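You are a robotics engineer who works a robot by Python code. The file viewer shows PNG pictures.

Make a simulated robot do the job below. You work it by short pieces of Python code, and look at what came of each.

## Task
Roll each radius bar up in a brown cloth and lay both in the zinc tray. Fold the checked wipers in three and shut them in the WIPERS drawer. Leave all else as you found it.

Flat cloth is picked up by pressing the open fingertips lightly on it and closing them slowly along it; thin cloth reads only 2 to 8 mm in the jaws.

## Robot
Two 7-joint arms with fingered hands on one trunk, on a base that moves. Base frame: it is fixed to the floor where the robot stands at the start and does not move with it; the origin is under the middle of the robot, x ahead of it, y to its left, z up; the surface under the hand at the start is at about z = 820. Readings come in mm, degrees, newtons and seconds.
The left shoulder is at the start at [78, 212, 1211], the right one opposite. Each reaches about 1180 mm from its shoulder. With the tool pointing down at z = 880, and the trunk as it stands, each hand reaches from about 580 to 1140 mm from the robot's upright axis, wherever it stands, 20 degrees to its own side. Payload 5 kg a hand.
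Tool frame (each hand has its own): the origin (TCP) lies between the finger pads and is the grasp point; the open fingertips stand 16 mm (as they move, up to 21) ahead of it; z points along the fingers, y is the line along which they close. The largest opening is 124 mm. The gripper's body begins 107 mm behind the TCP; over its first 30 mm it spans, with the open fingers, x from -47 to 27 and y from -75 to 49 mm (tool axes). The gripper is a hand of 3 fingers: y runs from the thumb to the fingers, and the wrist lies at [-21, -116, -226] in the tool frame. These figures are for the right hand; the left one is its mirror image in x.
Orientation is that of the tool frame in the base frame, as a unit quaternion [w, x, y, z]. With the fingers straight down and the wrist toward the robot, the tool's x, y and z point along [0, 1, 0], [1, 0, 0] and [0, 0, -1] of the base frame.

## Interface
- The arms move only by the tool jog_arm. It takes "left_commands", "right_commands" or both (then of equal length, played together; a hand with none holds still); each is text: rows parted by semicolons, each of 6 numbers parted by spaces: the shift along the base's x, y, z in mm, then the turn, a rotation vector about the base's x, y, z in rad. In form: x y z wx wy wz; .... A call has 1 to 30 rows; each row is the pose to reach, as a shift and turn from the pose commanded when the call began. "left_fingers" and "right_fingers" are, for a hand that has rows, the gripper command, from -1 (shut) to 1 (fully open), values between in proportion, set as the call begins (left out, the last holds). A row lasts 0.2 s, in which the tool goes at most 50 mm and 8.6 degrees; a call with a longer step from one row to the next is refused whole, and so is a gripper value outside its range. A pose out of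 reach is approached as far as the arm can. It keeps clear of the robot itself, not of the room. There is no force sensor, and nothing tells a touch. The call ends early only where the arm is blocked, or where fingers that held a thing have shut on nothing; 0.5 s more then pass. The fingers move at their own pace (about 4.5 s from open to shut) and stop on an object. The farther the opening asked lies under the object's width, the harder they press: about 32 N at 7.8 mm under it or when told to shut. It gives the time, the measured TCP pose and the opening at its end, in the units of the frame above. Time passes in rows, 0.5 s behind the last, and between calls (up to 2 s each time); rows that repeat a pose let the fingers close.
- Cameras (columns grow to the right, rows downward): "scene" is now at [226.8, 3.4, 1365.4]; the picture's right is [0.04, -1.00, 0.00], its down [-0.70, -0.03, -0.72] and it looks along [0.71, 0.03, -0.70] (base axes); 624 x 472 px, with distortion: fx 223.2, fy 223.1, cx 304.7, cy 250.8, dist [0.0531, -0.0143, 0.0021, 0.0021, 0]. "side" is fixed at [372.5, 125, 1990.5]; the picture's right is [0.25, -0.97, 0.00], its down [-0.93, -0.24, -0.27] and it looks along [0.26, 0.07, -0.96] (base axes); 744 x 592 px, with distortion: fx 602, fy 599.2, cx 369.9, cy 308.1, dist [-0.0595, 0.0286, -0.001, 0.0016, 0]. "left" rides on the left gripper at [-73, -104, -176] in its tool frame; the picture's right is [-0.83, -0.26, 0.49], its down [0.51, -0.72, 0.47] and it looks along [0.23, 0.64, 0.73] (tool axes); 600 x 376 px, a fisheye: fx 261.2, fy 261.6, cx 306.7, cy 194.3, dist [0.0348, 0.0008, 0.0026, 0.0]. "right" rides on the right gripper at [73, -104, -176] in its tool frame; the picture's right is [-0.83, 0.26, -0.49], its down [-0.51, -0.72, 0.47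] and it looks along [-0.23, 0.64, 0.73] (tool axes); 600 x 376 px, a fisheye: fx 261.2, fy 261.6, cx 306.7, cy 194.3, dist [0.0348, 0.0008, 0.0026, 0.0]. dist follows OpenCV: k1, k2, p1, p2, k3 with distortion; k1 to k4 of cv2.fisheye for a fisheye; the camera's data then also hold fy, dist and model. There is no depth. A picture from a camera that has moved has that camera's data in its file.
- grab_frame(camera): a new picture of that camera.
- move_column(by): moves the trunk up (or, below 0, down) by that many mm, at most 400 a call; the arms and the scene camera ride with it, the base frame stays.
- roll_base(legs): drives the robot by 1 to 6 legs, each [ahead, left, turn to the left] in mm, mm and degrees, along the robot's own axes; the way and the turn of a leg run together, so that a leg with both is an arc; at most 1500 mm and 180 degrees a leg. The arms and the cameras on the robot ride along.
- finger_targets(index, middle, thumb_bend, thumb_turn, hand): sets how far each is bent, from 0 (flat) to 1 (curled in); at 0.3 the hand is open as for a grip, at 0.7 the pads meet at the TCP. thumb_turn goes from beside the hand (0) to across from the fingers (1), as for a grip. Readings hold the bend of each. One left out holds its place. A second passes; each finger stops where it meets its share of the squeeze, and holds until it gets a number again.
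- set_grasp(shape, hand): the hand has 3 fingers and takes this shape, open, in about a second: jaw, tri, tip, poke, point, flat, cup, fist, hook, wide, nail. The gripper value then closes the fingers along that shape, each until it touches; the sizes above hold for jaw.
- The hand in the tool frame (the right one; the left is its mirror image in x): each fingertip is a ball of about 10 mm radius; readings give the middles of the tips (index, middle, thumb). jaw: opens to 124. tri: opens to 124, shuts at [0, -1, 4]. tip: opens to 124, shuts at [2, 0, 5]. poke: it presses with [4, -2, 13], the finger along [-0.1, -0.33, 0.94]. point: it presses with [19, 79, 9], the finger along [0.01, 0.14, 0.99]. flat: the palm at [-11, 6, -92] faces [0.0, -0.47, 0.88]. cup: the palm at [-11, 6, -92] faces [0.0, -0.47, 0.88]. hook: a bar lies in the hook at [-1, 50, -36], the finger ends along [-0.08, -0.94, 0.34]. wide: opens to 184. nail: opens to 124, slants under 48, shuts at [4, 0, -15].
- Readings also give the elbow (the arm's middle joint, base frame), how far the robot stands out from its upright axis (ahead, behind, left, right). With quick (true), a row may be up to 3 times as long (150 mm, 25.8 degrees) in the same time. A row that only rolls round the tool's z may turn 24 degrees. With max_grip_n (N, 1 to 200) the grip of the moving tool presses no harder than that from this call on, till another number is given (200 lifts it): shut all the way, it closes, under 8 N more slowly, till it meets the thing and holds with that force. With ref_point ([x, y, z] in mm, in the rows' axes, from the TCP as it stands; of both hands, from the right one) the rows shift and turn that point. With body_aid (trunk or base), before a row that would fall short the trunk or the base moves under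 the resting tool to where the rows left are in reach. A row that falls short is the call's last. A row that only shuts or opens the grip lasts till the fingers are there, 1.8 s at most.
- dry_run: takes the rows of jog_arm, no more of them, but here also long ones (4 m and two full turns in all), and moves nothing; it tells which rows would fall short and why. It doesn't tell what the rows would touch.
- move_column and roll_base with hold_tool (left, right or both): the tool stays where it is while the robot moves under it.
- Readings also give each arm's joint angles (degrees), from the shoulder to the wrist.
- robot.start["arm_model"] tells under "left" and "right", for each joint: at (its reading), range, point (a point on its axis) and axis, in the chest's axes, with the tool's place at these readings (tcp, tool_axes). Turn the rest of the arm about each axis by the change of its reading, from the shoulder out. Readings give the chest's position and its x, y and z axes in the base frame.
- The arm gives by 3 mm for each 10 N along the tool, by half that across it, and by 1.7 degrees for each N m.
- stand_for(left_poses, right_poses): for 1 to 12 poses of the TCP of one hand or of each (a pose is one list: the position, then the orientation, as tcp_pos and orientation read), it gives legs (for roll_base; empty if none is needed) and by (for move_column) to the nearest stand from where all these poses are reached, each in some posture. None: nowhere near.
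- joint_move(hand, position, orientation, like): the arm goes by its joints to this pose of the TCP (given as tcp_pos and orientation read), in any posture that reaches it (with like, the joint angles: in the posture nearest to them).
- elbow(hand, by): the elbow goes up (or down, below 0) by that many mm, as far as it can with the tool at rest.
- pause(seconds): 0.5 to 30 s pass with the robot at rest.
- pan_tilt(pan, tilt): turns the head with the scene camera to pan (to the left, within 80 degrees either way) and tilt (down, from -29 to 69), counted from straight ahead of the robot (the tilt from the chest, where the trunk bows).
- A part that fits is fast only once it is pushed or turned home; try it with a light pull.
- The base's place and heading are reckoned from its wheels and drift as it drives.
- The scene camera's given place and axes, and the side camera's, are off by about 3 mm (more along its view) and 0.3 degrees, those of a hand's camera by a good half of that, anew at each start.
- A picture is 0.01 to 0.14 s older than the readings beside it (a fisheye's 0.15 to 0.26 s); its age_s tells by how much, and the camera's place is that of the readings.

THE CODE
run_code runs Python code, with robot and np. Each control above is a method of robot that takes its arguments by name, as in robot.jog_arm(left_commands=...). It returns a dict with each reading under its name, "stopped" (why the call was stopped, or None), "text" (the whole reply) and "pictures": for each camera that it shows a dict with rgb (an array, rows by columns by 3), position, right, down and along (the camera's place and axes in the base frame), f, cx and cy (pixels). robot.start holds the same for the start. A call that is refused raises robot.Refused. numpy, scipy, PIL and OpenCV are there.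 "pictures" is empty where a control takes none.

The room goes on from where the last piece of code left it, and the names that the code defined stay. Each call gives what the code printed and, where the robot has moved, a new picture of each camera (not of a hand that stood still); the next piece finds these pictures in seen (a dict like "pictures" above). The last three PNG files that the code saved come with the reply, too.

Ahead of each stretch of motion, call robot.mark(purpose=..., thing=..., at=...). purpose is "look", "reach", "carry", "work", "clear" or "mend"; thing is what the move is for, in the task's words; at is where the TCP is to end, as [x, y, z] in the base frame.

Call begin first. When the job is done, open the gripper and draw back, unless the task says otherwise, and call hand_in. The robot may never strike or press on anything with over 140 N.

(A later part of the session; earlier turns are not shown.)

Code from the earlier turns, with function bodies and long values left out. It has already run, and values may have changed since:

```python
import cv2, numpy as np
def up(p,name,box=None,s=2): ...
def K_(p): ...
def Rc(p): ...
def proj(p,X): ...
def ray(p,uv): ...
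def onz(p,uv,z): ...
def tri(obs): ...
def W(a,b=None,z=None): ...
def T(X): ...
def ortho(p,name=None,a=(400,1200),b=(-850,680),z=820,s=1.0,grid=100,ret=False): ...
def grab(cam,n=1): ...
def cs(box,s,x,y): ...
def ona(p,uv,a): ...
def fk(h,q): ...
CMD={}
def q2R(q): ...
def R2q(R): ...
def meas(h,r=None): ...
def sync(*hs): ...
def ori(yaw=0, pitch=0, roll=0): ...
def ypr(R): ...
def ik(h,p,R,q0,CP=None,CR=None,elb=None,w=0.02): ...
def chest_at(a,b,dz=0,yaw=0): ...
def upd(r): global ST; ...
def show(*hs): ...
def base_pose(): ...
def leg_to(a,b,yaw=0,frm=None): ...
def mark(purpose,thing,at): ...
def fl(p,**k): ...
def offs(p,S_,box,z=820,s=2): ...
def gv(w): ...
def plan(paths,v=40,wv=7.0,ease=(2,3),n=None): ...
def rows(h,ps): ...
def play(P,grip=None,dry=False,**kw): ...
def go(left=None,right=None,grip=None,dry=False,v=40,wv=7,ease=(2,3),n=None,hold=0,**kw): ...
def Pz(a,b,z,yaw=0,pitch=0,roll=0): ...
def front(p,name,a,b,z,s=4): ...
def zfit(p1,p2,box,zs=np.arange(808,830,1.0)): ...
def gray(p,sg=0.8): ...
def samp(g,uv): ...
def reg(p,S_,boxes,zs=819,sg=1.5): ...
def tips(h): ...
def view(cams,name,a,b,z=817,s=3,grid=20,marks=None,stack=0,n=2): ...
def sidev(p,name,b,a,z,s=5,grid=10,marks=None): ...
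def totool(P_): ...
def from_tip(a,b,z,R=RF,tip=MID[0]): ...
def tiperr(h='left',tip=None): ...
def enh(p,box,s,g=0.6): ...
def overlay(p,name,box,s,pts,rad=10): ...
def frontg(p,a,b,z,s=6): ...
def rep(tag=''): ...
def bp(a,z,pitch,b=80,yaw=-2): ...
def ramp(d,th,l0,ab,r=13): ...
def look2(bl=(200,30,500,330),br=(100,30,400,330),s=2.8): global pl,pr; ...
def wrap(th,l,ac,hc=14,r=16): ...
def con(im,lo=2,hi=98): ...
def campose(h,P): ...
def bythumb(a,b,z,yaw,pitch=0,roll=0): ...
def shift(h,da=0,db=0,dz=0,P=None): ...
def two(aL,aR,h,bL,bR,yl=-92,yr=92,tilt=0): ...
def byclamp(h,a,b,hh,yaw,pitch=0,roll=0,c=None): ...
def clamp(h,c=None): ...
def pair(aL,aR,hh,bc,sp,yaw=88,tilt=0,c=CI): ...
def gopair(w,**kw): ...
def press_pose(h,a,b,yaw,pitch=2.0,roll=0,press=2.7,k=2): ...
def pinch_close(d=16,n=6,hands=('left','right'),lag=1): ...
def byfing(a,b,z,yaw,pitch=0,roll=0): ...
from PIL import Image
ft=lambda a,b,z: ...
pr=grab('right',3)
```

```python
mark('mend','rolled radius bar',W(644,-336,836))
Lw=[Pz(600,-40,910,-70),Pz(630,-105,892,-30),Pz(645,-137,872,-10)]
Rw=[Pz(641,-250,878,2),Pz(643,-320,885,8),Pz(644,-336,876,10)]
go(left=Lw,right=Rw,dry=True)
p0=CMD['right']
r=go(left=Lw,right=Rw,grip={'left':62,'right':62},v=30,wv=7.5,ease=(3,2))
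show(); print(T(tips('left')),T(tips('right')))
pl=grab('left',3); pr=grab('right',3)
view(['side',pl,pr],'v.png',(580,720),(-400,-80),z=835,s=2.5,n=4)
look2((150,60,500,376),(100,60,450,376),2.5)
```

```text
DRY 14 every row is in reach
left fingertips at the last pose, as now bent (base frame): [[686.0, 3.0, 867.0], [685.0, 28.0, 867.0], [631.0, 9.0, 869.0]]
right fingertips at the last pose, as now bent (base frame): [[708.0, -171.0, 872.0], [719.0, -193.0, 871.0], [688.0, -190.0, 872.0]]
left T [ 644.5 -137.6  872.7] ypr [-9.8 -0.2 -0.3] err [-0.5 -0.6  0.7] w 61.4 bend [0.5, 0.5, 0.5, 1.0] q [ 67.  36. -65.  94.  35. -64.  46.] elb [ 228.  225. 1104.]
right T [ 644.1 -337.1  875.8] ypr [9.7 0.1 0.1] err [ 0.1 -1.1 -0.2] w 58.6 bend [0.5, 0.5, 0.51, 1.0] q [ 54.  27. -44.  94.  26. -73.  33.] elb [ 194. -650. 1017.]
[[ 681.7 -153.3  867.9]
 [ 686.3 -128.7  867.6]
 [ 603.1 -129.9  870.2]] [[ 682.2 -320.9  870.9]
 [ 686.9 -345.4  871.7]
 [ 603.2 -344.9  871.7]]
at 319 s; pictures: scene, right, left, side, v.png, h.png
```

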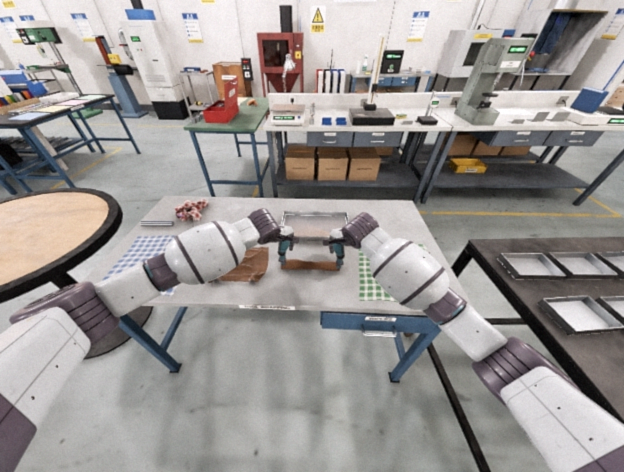

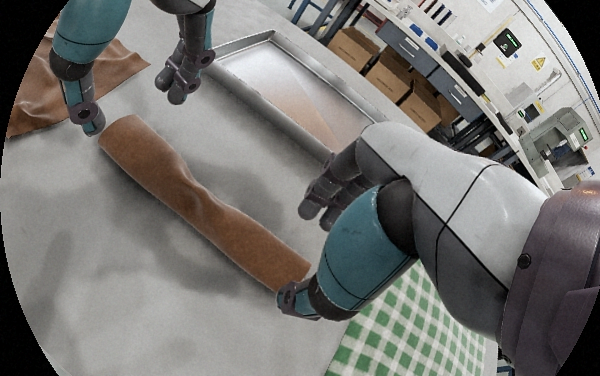

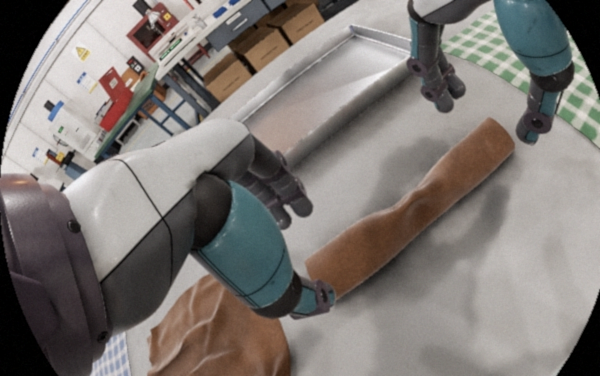

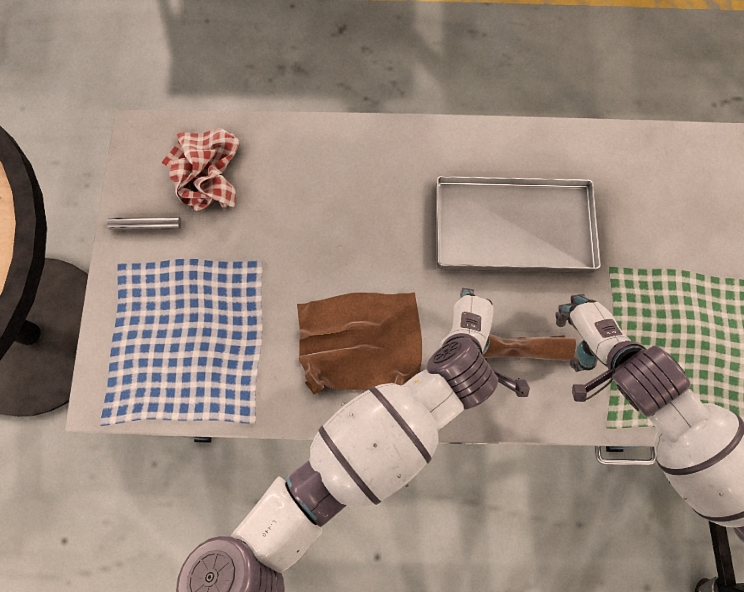

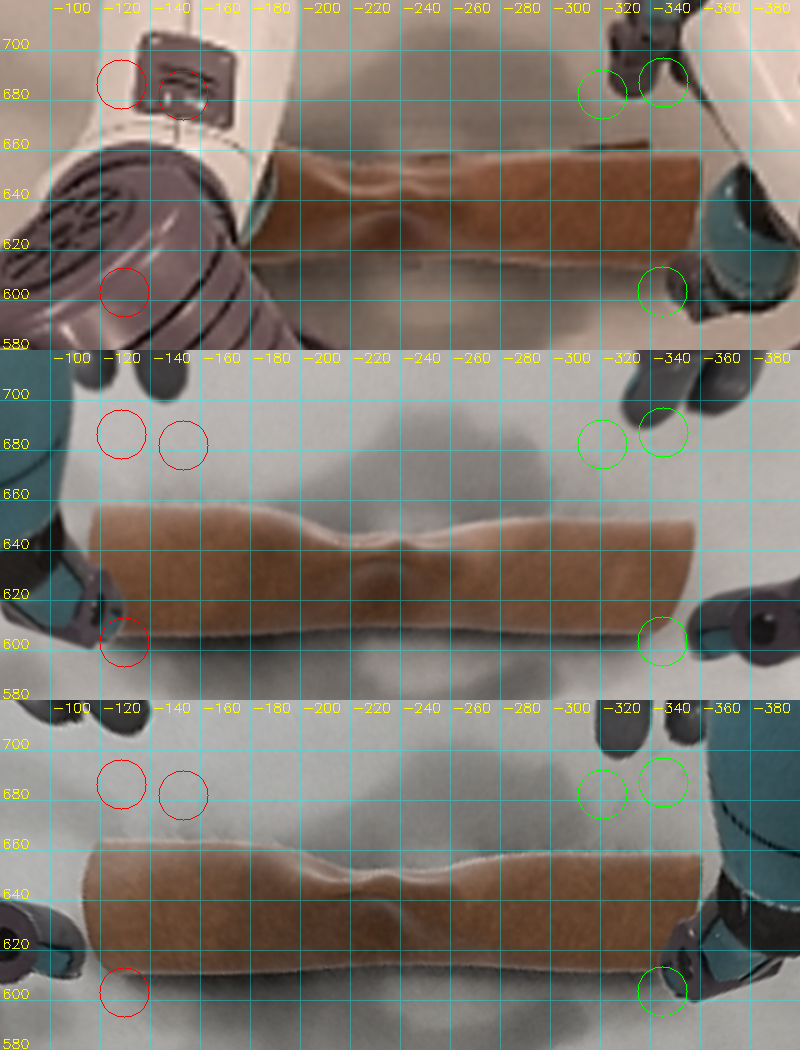

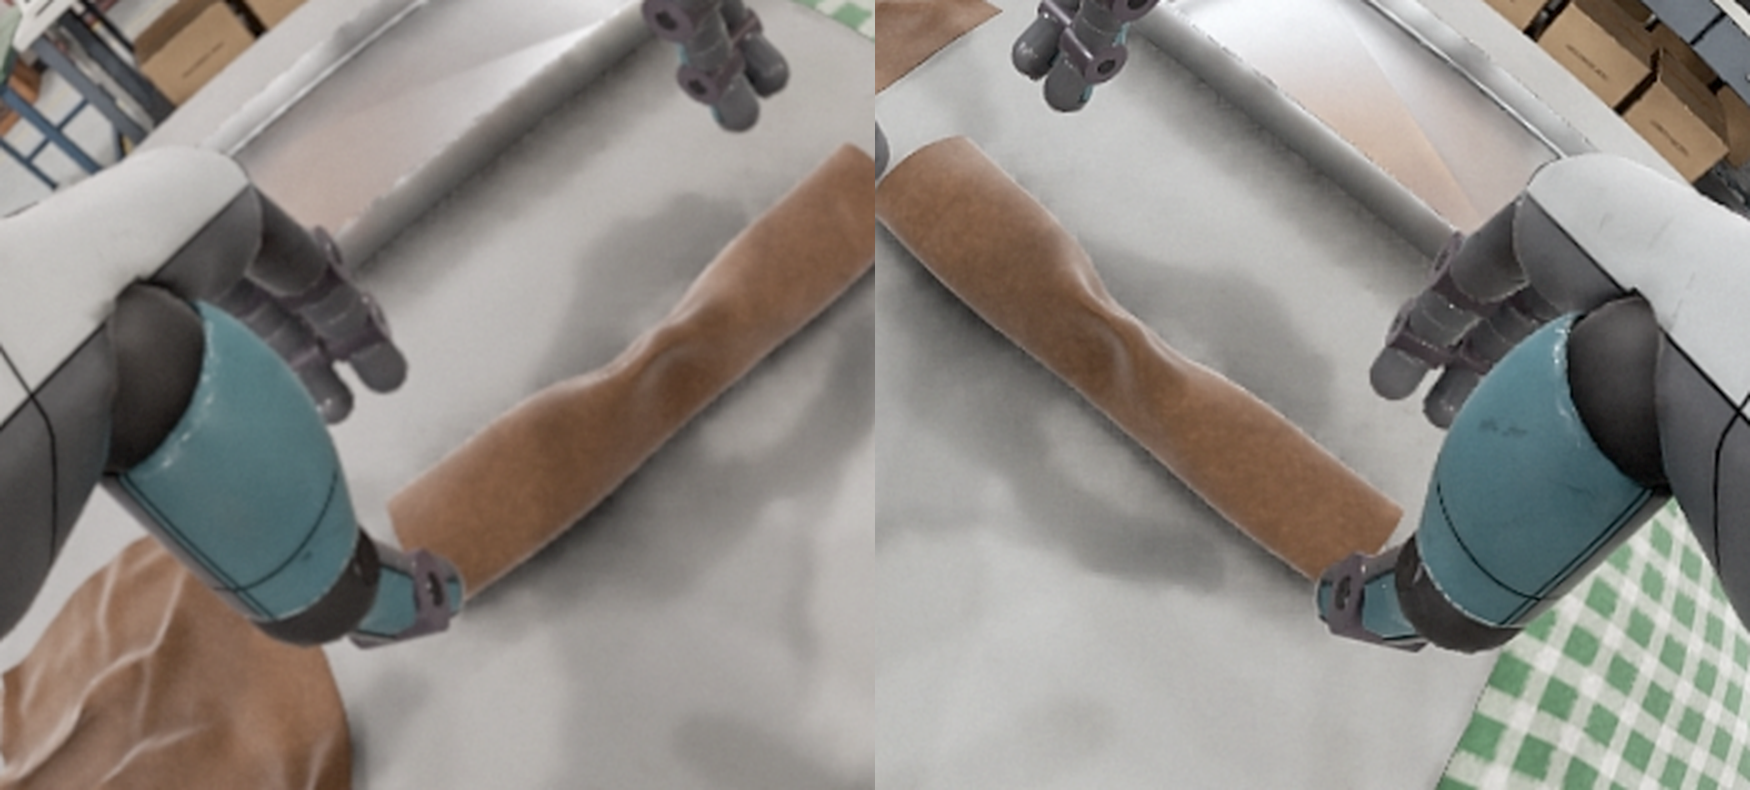

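```python
r=go(left=[Pz(633.5,-138,833.6,-10)],right=[Pz(636,-333,838,10)],v=14,ease=(1,2))
print(T(tips('left')),T(tips('right')))
r=play({h:[CMD[h]]*8 for h in ('left','right')},{'left':0,'right':0})
show(); print(T(tips('left')),T(tips('right')))
look2((150,60,500,376),(100,60,450,376),2.5); Image.open('h.png').save('h0.png')
```

```text
[[ 669.8 -154.8  828.7]
 [ 674.5 -130.2  828.4]
 [ 591.3 -131.1  831.1]] [[ 674.3 -317.9  832.9]
 [ 679.  -342.5  833.7]
 [ 595.4 -342.   833.7]]
left T [ 632.3 -139.1  834.2] ypr [-9.9 -0.2 -0.3] err [-1.2 -1.1  0.6] w 0.0 bend [0.69, 0.72, 0.7, 1.0] q [ 65.  36. -67.  93.  32. -62.  48.] elb [ 219.  223. 1089.]
right T [ 635.8 -334.2  838.7] ypr [9.7 0.1 0.1] err [-0.2 -1.2  0.7] w 0.0 bend [0.67, 0.72, 0.7, 1.0] q [ 52.  27. -45.  92.  24. -70.  34.] elb [ 181. -647. 1004.]
[[ 636.1 -149.1  829.6]
 [ 634.1 -121.6  830.3]
 [ 619.9 -135.7  830.9]] [[ 642.3 -322.5  833.2]
 [ 639.9 -349.2  835.2]
 [ 625.6 -334.7  834. ]]
at 324 s; pictures: scene, right, left, side, h.png, h0.png
```

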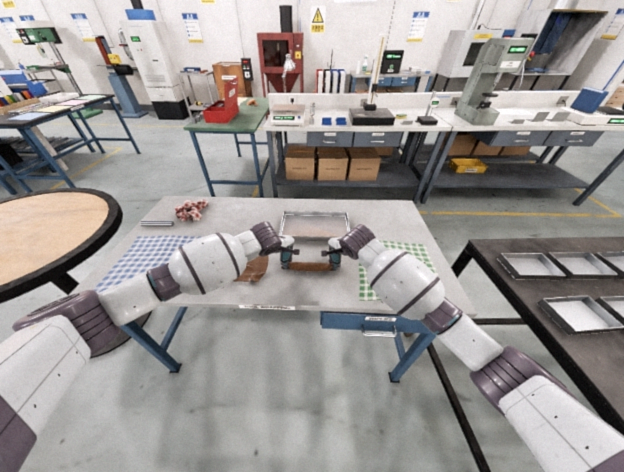

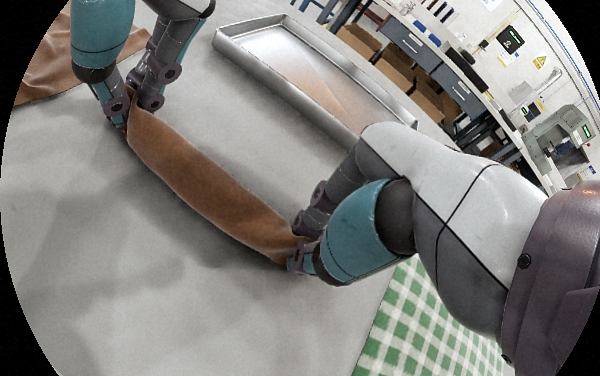

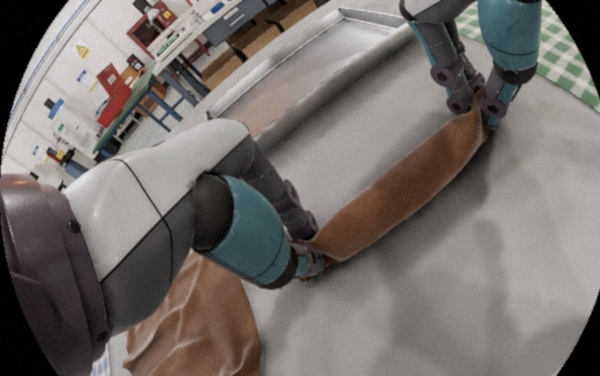

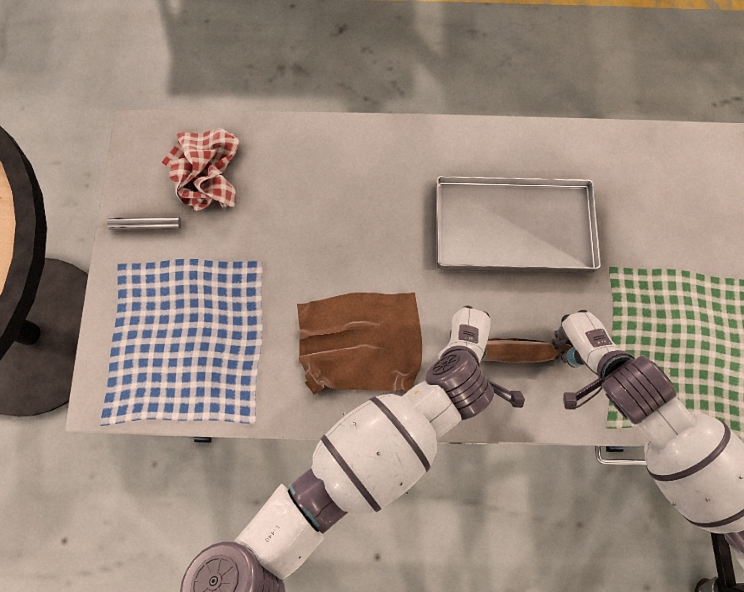

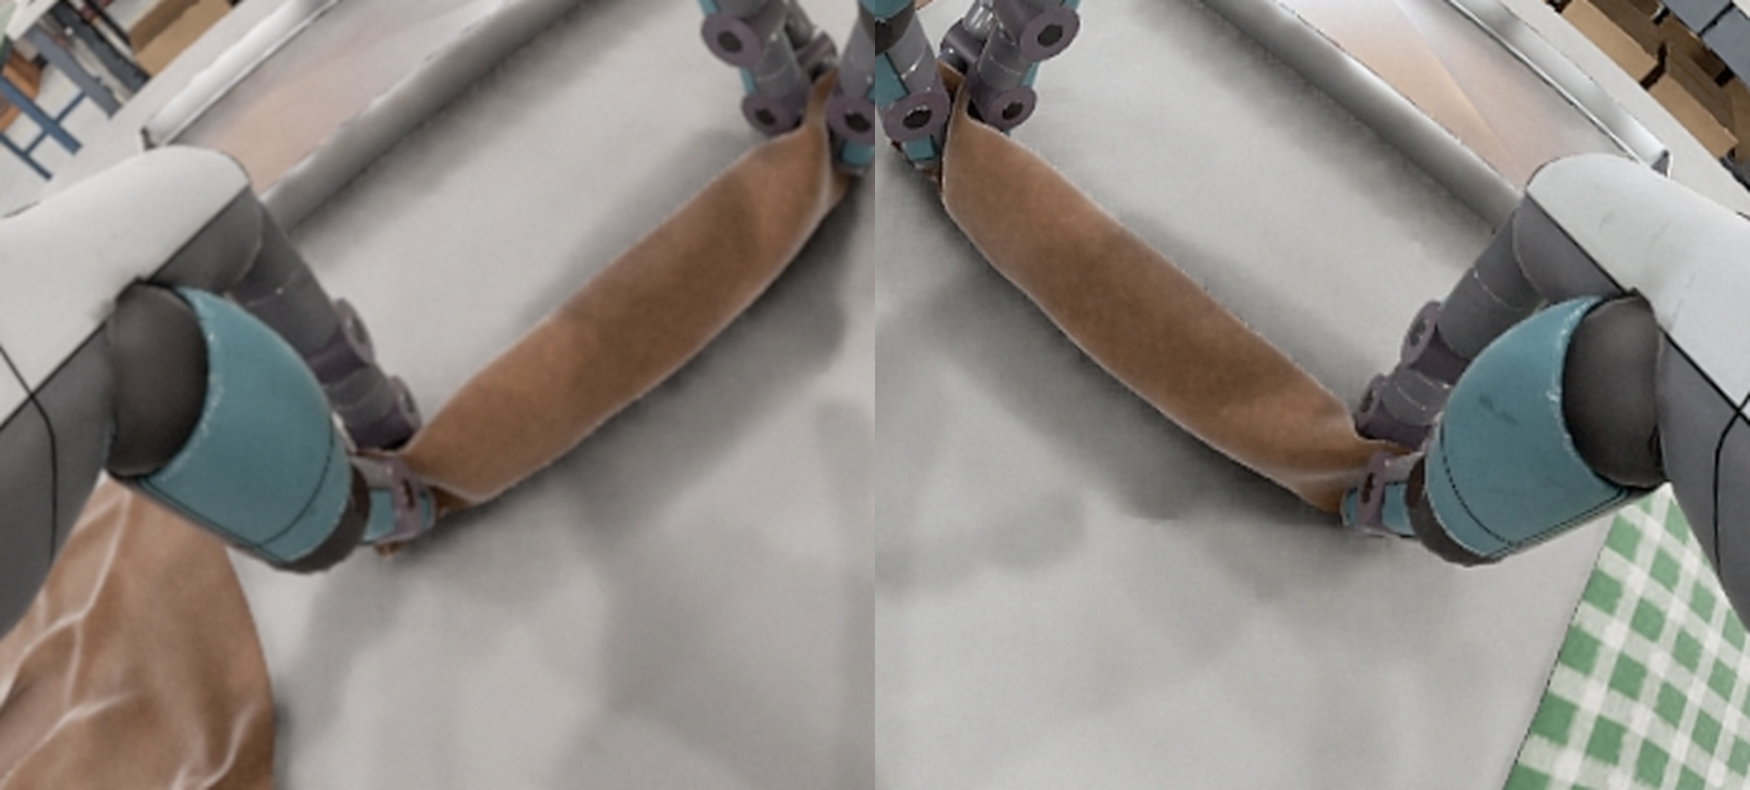

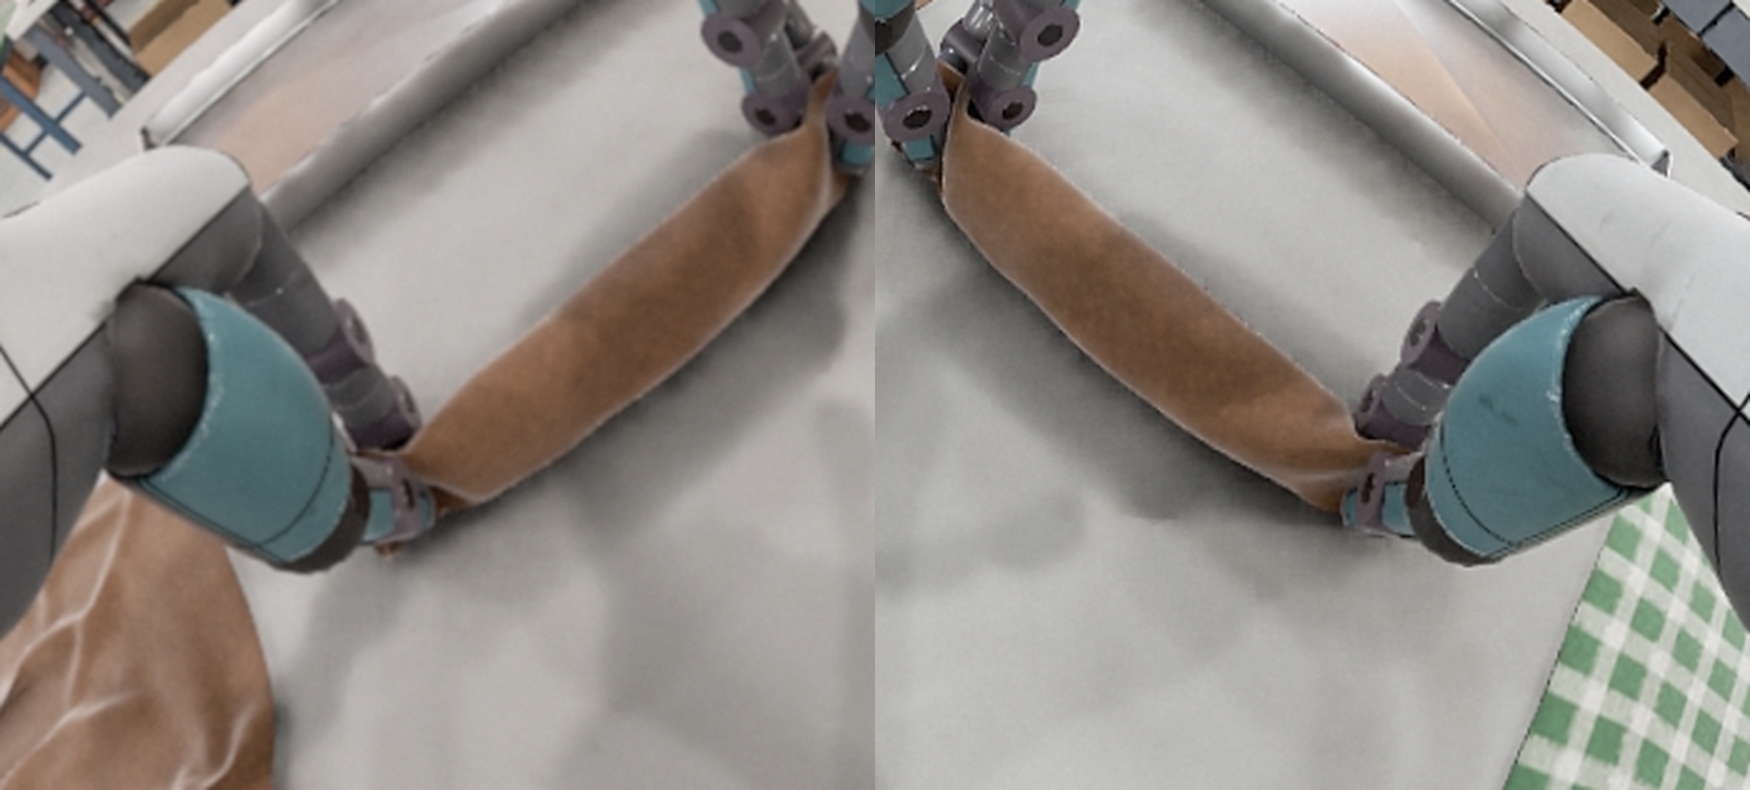

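```python
mark('carry','rolled radius bar',W(860,-345,845))
r=go(left=[Pz(633.5,-142,869,-10)],right=[Pz(636,-329,873.4,10)],v=8,ease=(2,1))
show(); print(T(tips('left')),T(tips('right')))
look2((150,60,550,376),(50,60,450,376),2.2)
up(grab('scene',5),'c.png',(255,215,365,295),8)
```

```text
left T [ 633.4 -142.8  869.5] ypr [-9.9 -0.1 -0.2] err [-0.1 -0.8  0.5] w 0.0 bend [0.69, 0.72, 0.7, 1.0] q [ 66.  36. -66.  95.  34. -65.  47.] elb [ 225.  225. 1100.]
right T [ 636.5 -329.8  873.3] ypr [ 9.7  0.1 -0.1] err [ 0.5 -0.8 -0.1] w 0.0 bend [0.67, 0.72, 0.7, 1.0] q [ 53.  27. -45.  95.  25. -73.  34.] elb [ 192. -650. 1015.]
[[ 637.2 -152.9  864.9]
 [ 635.2 -125.3  865.6]
 [ 621.  -139.5  866.2]] [[ 643.  -318.2  867.8]
 [ 640.4 -345.5  869.3]
 [ 626.3 -330.4  868.6]]
at 327 s; pictures: scene, right, left, side, h.png, c.png
```

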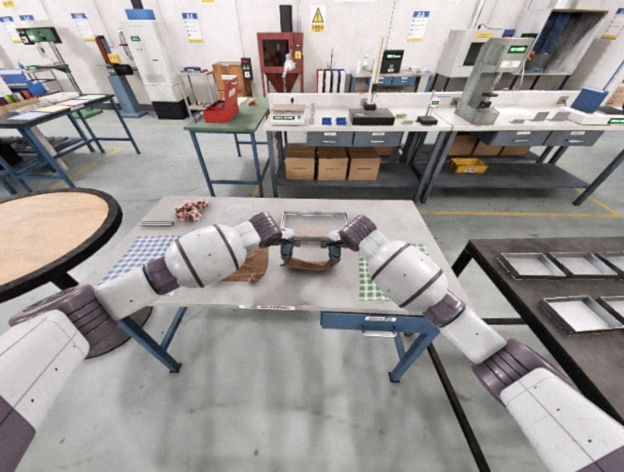

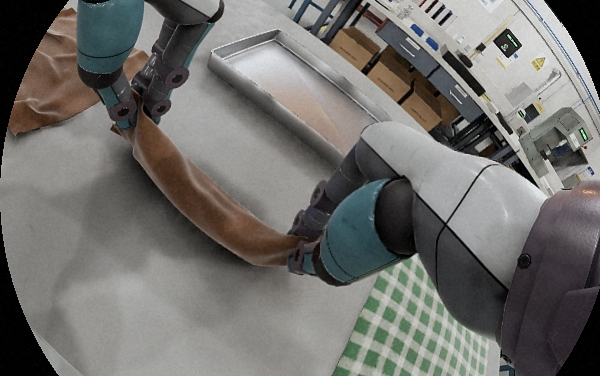

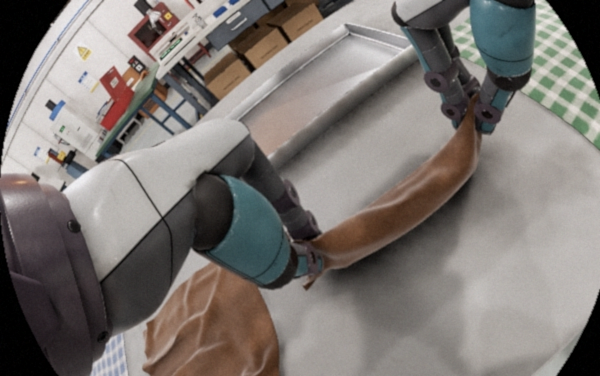

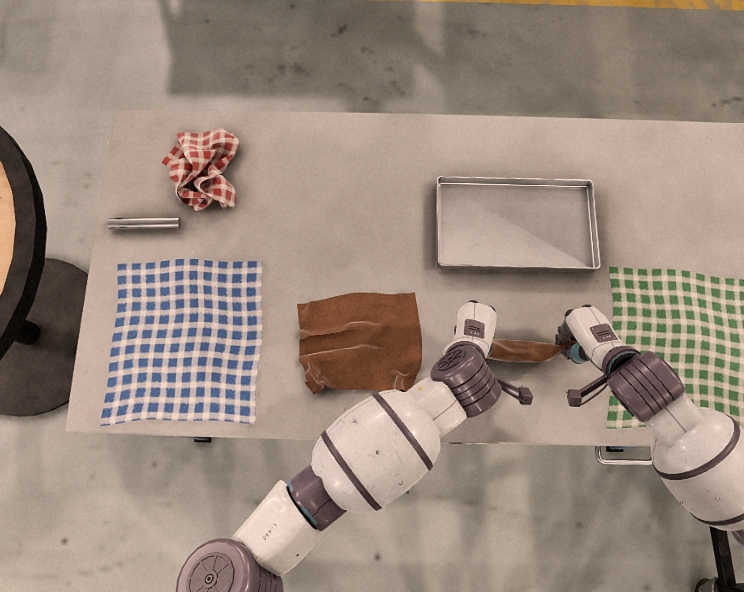

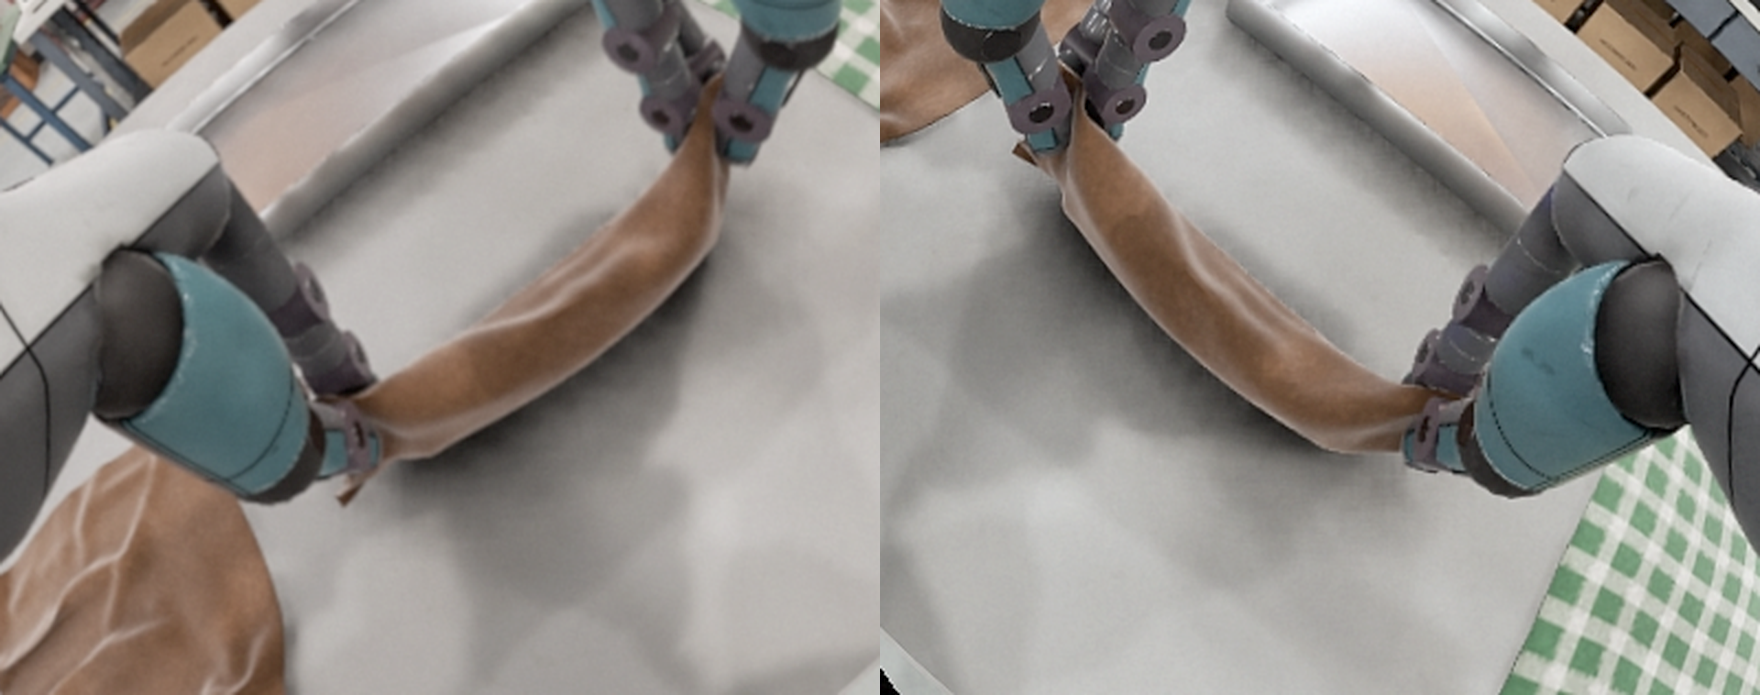

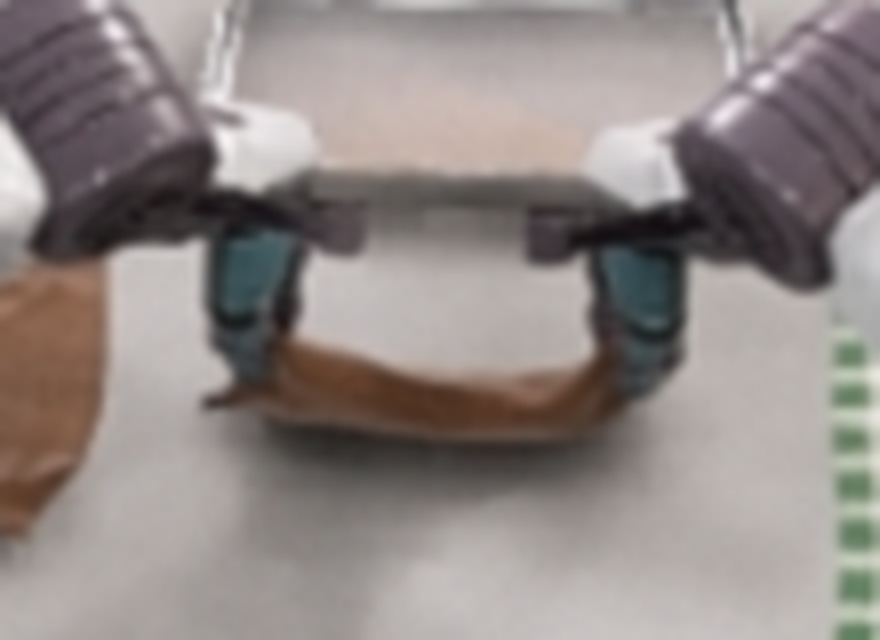

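```python
r=go(left=[Pz(645,-144,890,-10),Pz(700,-148,912,-10)],right=[Pz(648,-331,897,10),Pz(703,-335,921,10)],v=12,ease=(2,3))
show()
look2((150,60,550,376),(50,60,450,376),2.2)
pc=grab('scene',6)
ims=[front(p,None,700,(-400,-80),(820,950),2.6) for p in (pc,pl,pr)]
for im in ims:
    for z in range(820,950,20): cv2.line(im,(0,int((950-z)*2.6)),(im.shape[1],int((950-z)*2.6)),(0,255,255),1); cv2.putText(im,str(z),(2,int((950-z)*2.6)-2),0,.4,(255,255,0),1)
Image.fromarray(np.concatenate(ims,0)).save('f.png')
```

```text
left T [ 699.9 -149.2  912.2] ypr [-9.9  0.1 -0.1] err [-0.1 -1.2  0.2] w 0.0 bend [0.69, 0.72, 0.7, 1.0] q [ 72.  32. -64.  86.  38. -65.  42.] elb [ 263.  193. 1124.]
right T [ 703.1 -335.4  920.8] ypr [ 9.7  0.1 -0.1] err [ 0.1 -0.4 -0.2] w 0.0 bend [0.67, 0.72, 0.7, 1.0] q [ 61.  24. -43.  86.  29. -73.  29.] elb [ 238. -625. 1047.]
at 332 s; pictures: scene, right, left, side, h.png, f.png
```

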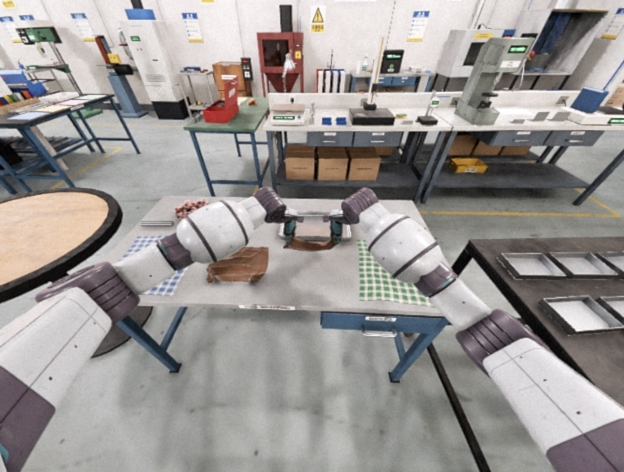

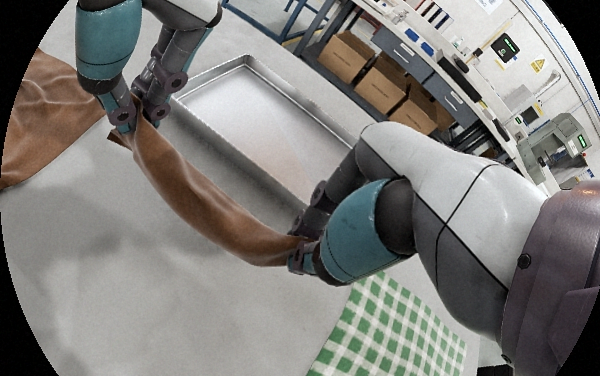

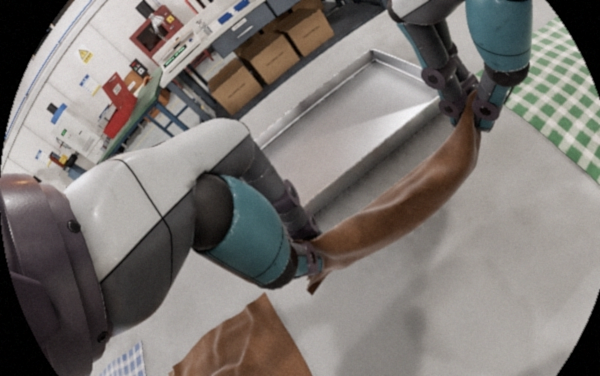

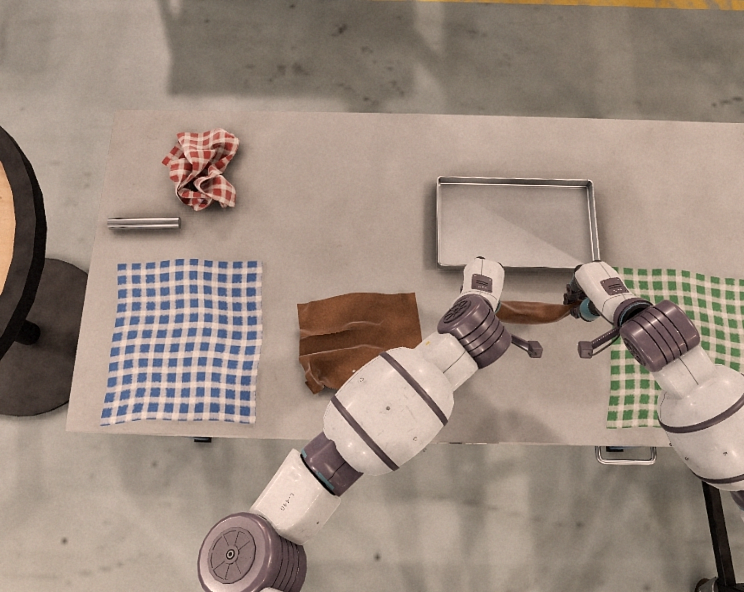

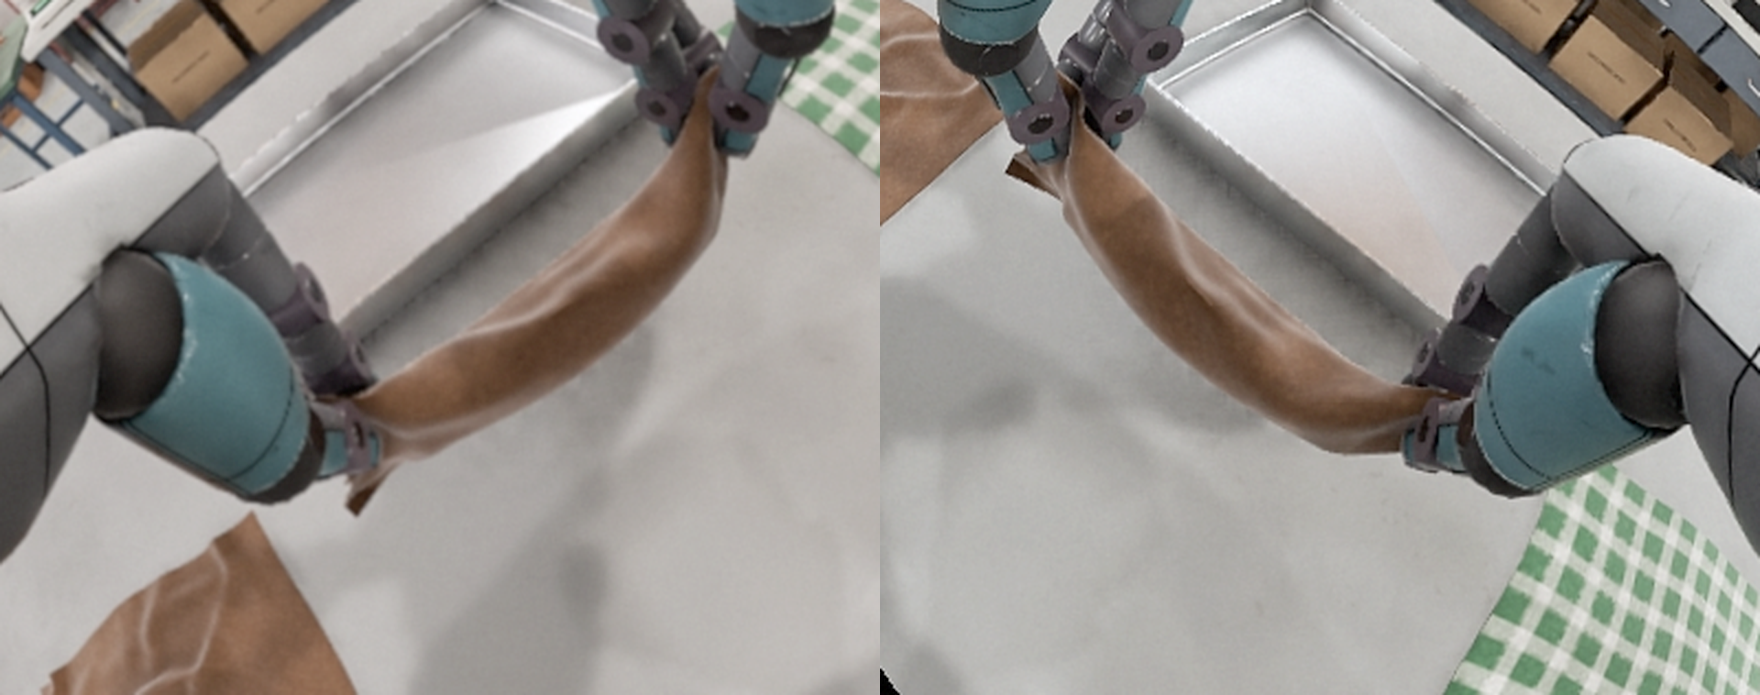

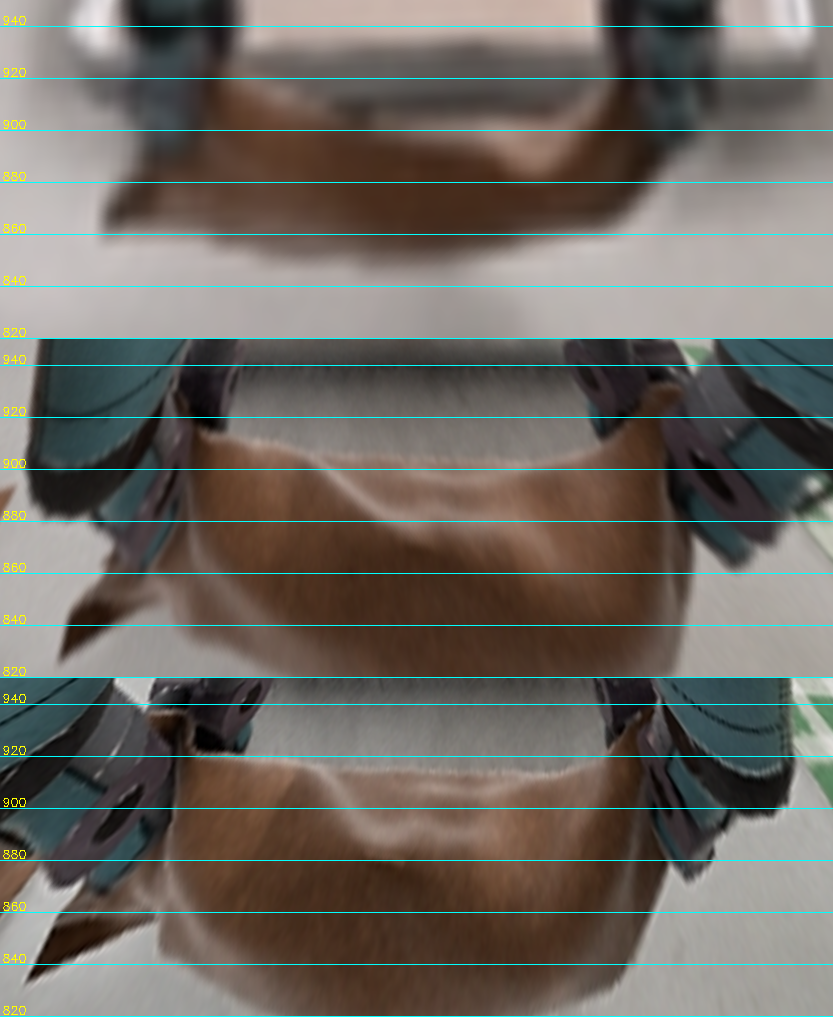

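```python
def both(a,dz,sep,bc=-251,yaw=10): return Pz(a-2.5,bc+sep/2,833.6+dz,-yaw),Pz(a,bc-sep/2,838+dz+(4 if dz>30 else 0),yaw)
wp=[both(770,97,187,-246),both(860,92,187),both(886,55,187),both(876,24,189),both(860,4,195)]
gopair(wp,dry=True)
r=gopair(wp,v=16,ease=(4,4))
show(); print(T(tips('left')),T(tips('right')))
look2((150,60,550,376),(50,60,450,376),2.2)
```

```text
DRY 10 every row is in reach
left fingertips at the last pose, as now bent (base frame): [[875.0, 34.0, 833.0], [868.0, 60.0, 834.0], [857.0, 43.0, 834.0]]
right fingertips at the last pose, as now bent (base frame): [[920.0, -134.0, 836.0], [924.0, -161.0, 838.0], [907.0, -150.0, 837.0]]
left T [ 856.8 -154.2  839.2] ypr [-9.9  0.2 -0.1] err [-0.7 -0.7  1.6] w 0.0 bend [0.69, 0.72, 0.7, 1.0] q [ 79.  11. -64.  37.  48. -45.  18.] elb [ 334.   26. 1149.]
right T [ 859.  -349.8  843.3] ypr [ 9.8  0.2 -0.1] err [-1.  -1.3  1.3] w 0.0 bend [0.67, 0.72, 0.7, 1.0] q [ 74.   8. -42.  38.  33. -50.  10.] elb [ 322. -498. 1119.]
[[ 860.6 -164.2  834.6]
 [ 858.6 -136.6  835.4]
 [ 844.4 -150.8  835.8]] [[ 865.5 -338.1  837.8]
 [ 863.  -365.5  839.3]
 [ 848.8 -350.4  838.6]]
at 337 s; pictures: scene, right, left, side, h.png
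```

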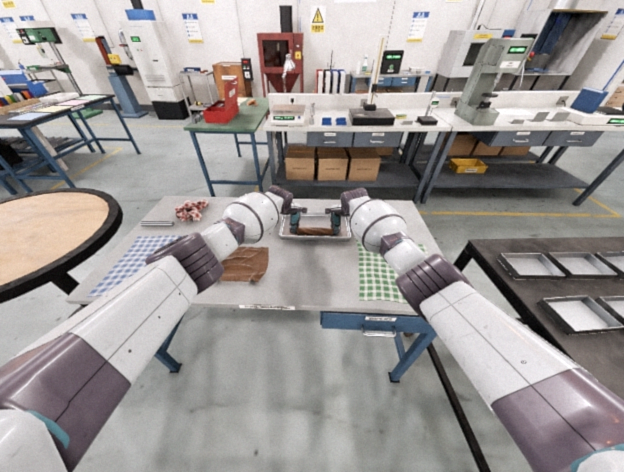

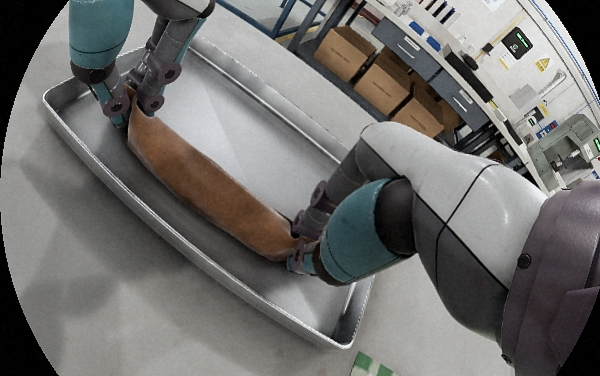

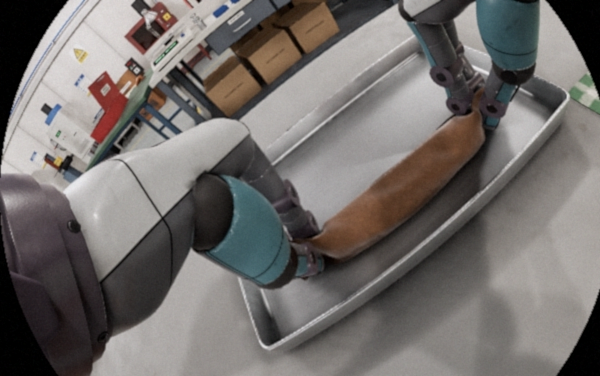

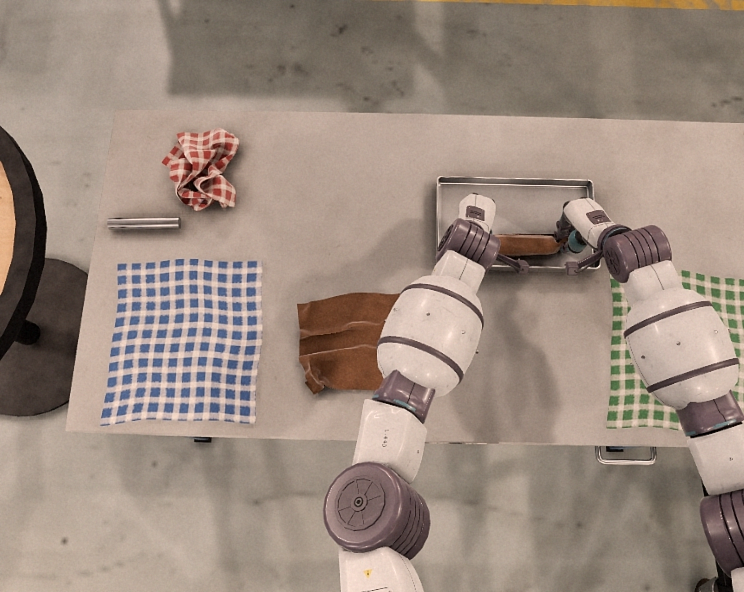

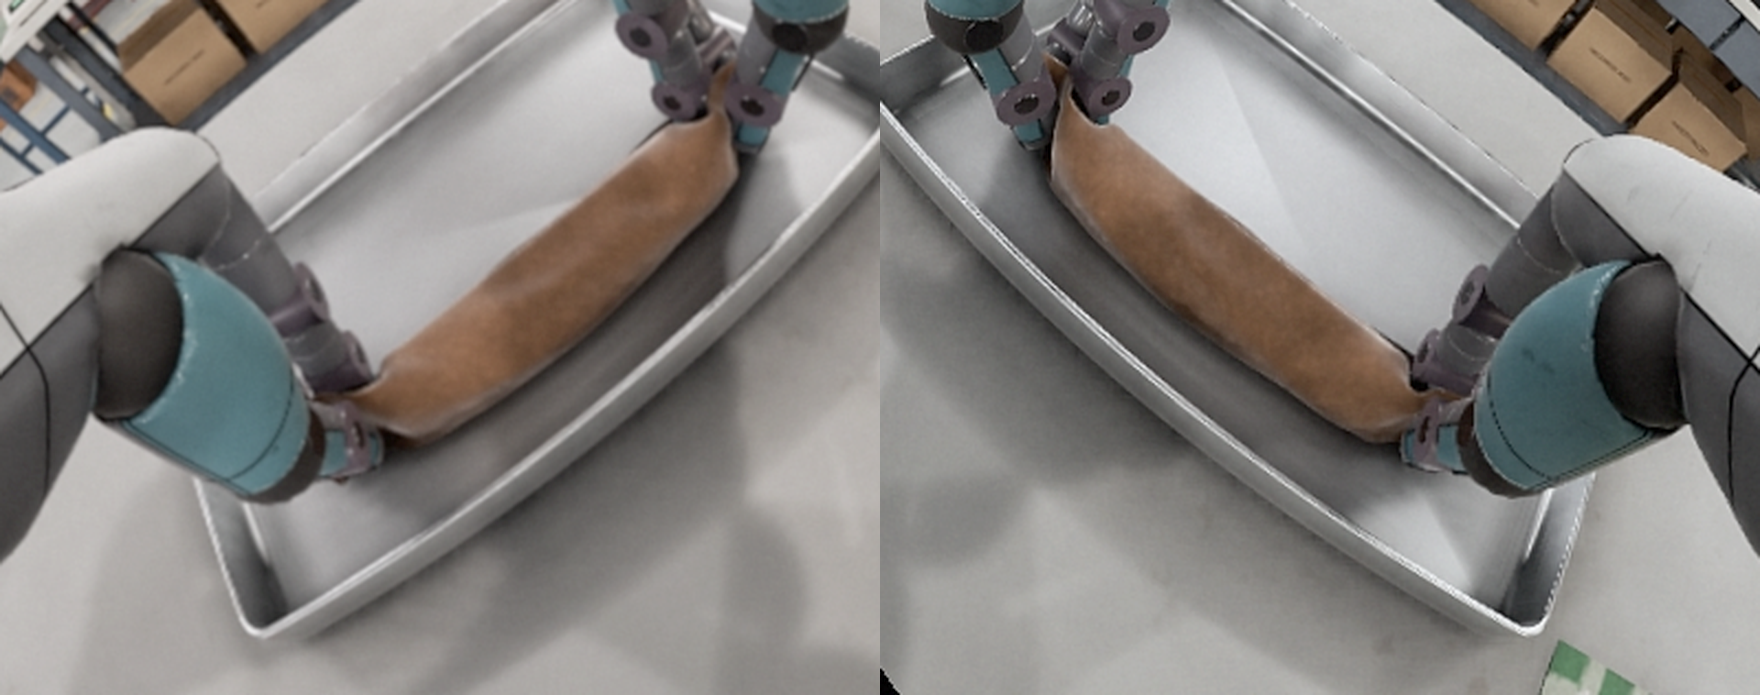

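```python
view(['side'],'a.png',(510,790),(-90,230),z=818,s=3,n=6)
mark('clear','rolled radius bar',W(635,-388,935))
Lw=[Pz(859,-151,870,-10),Pz(835,-148,915,-16),Pz(700,-140,935,-58),Pz(604,-150,930,-88)]
Rw=[Pz(862,-351,874,10),Pz(840,-356,919,16),Pz(720,-385,939,58),Pz(635,-395,934,88)]
go(left=Lw,right=Rw,dry=True)
P_=plan({'left':Lw,'right':Rw},v=38,wv=8,ease=(3,3))
pre={h:[shift(h,3*(i+1)/7,0,1.0*(i+1)/7) for i in range(7)] for h in P_}
r=play({h:pre[h]+P_[h] for h in P_},{'left':35,'right':35})
show()
view(['side'],'v.png',(770,1030),(-440,-60),z=835,s=2.5,n=6)
```

```text
DRY 15 every row is in reach
left fingertips at the last pose, as now bent (base frame): [[615.0, -18.0, 925.0], [638.0, -6.0, 926.0], [619.0, 2.0, 926.0]]
right fingertips at the last pose, as now bent (base frame): [[697.0, -237.0, 928.0], [723.0, -239.0, 930.0], [709.0, -253.0, 929.0]]
left T [ 603.9 -150.7  930.3] ypr [-87.8  -0.    0. ] err [-0.1 -0.7  0.3] w 36.5 bend [0.59, 0.59, 0.58, 1.0] q [ 73.  35. -60.  81.  92. -71. -53.] elb [ 255.  216. 1137.]
right T [ 634.9 -395.9  934.6] ypr [87.9  0.2  0.1] err [-0.1 -0.9  0.6] w 36.5 bend [0.59, 0.59, 0.58, 1.0] q [ 65.  30. -41.  74.  83. -84. -61.] elb [ 246. -674. 1091.]
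at 345 s; pictures: scene, right, left, side, a.png, v.png
```

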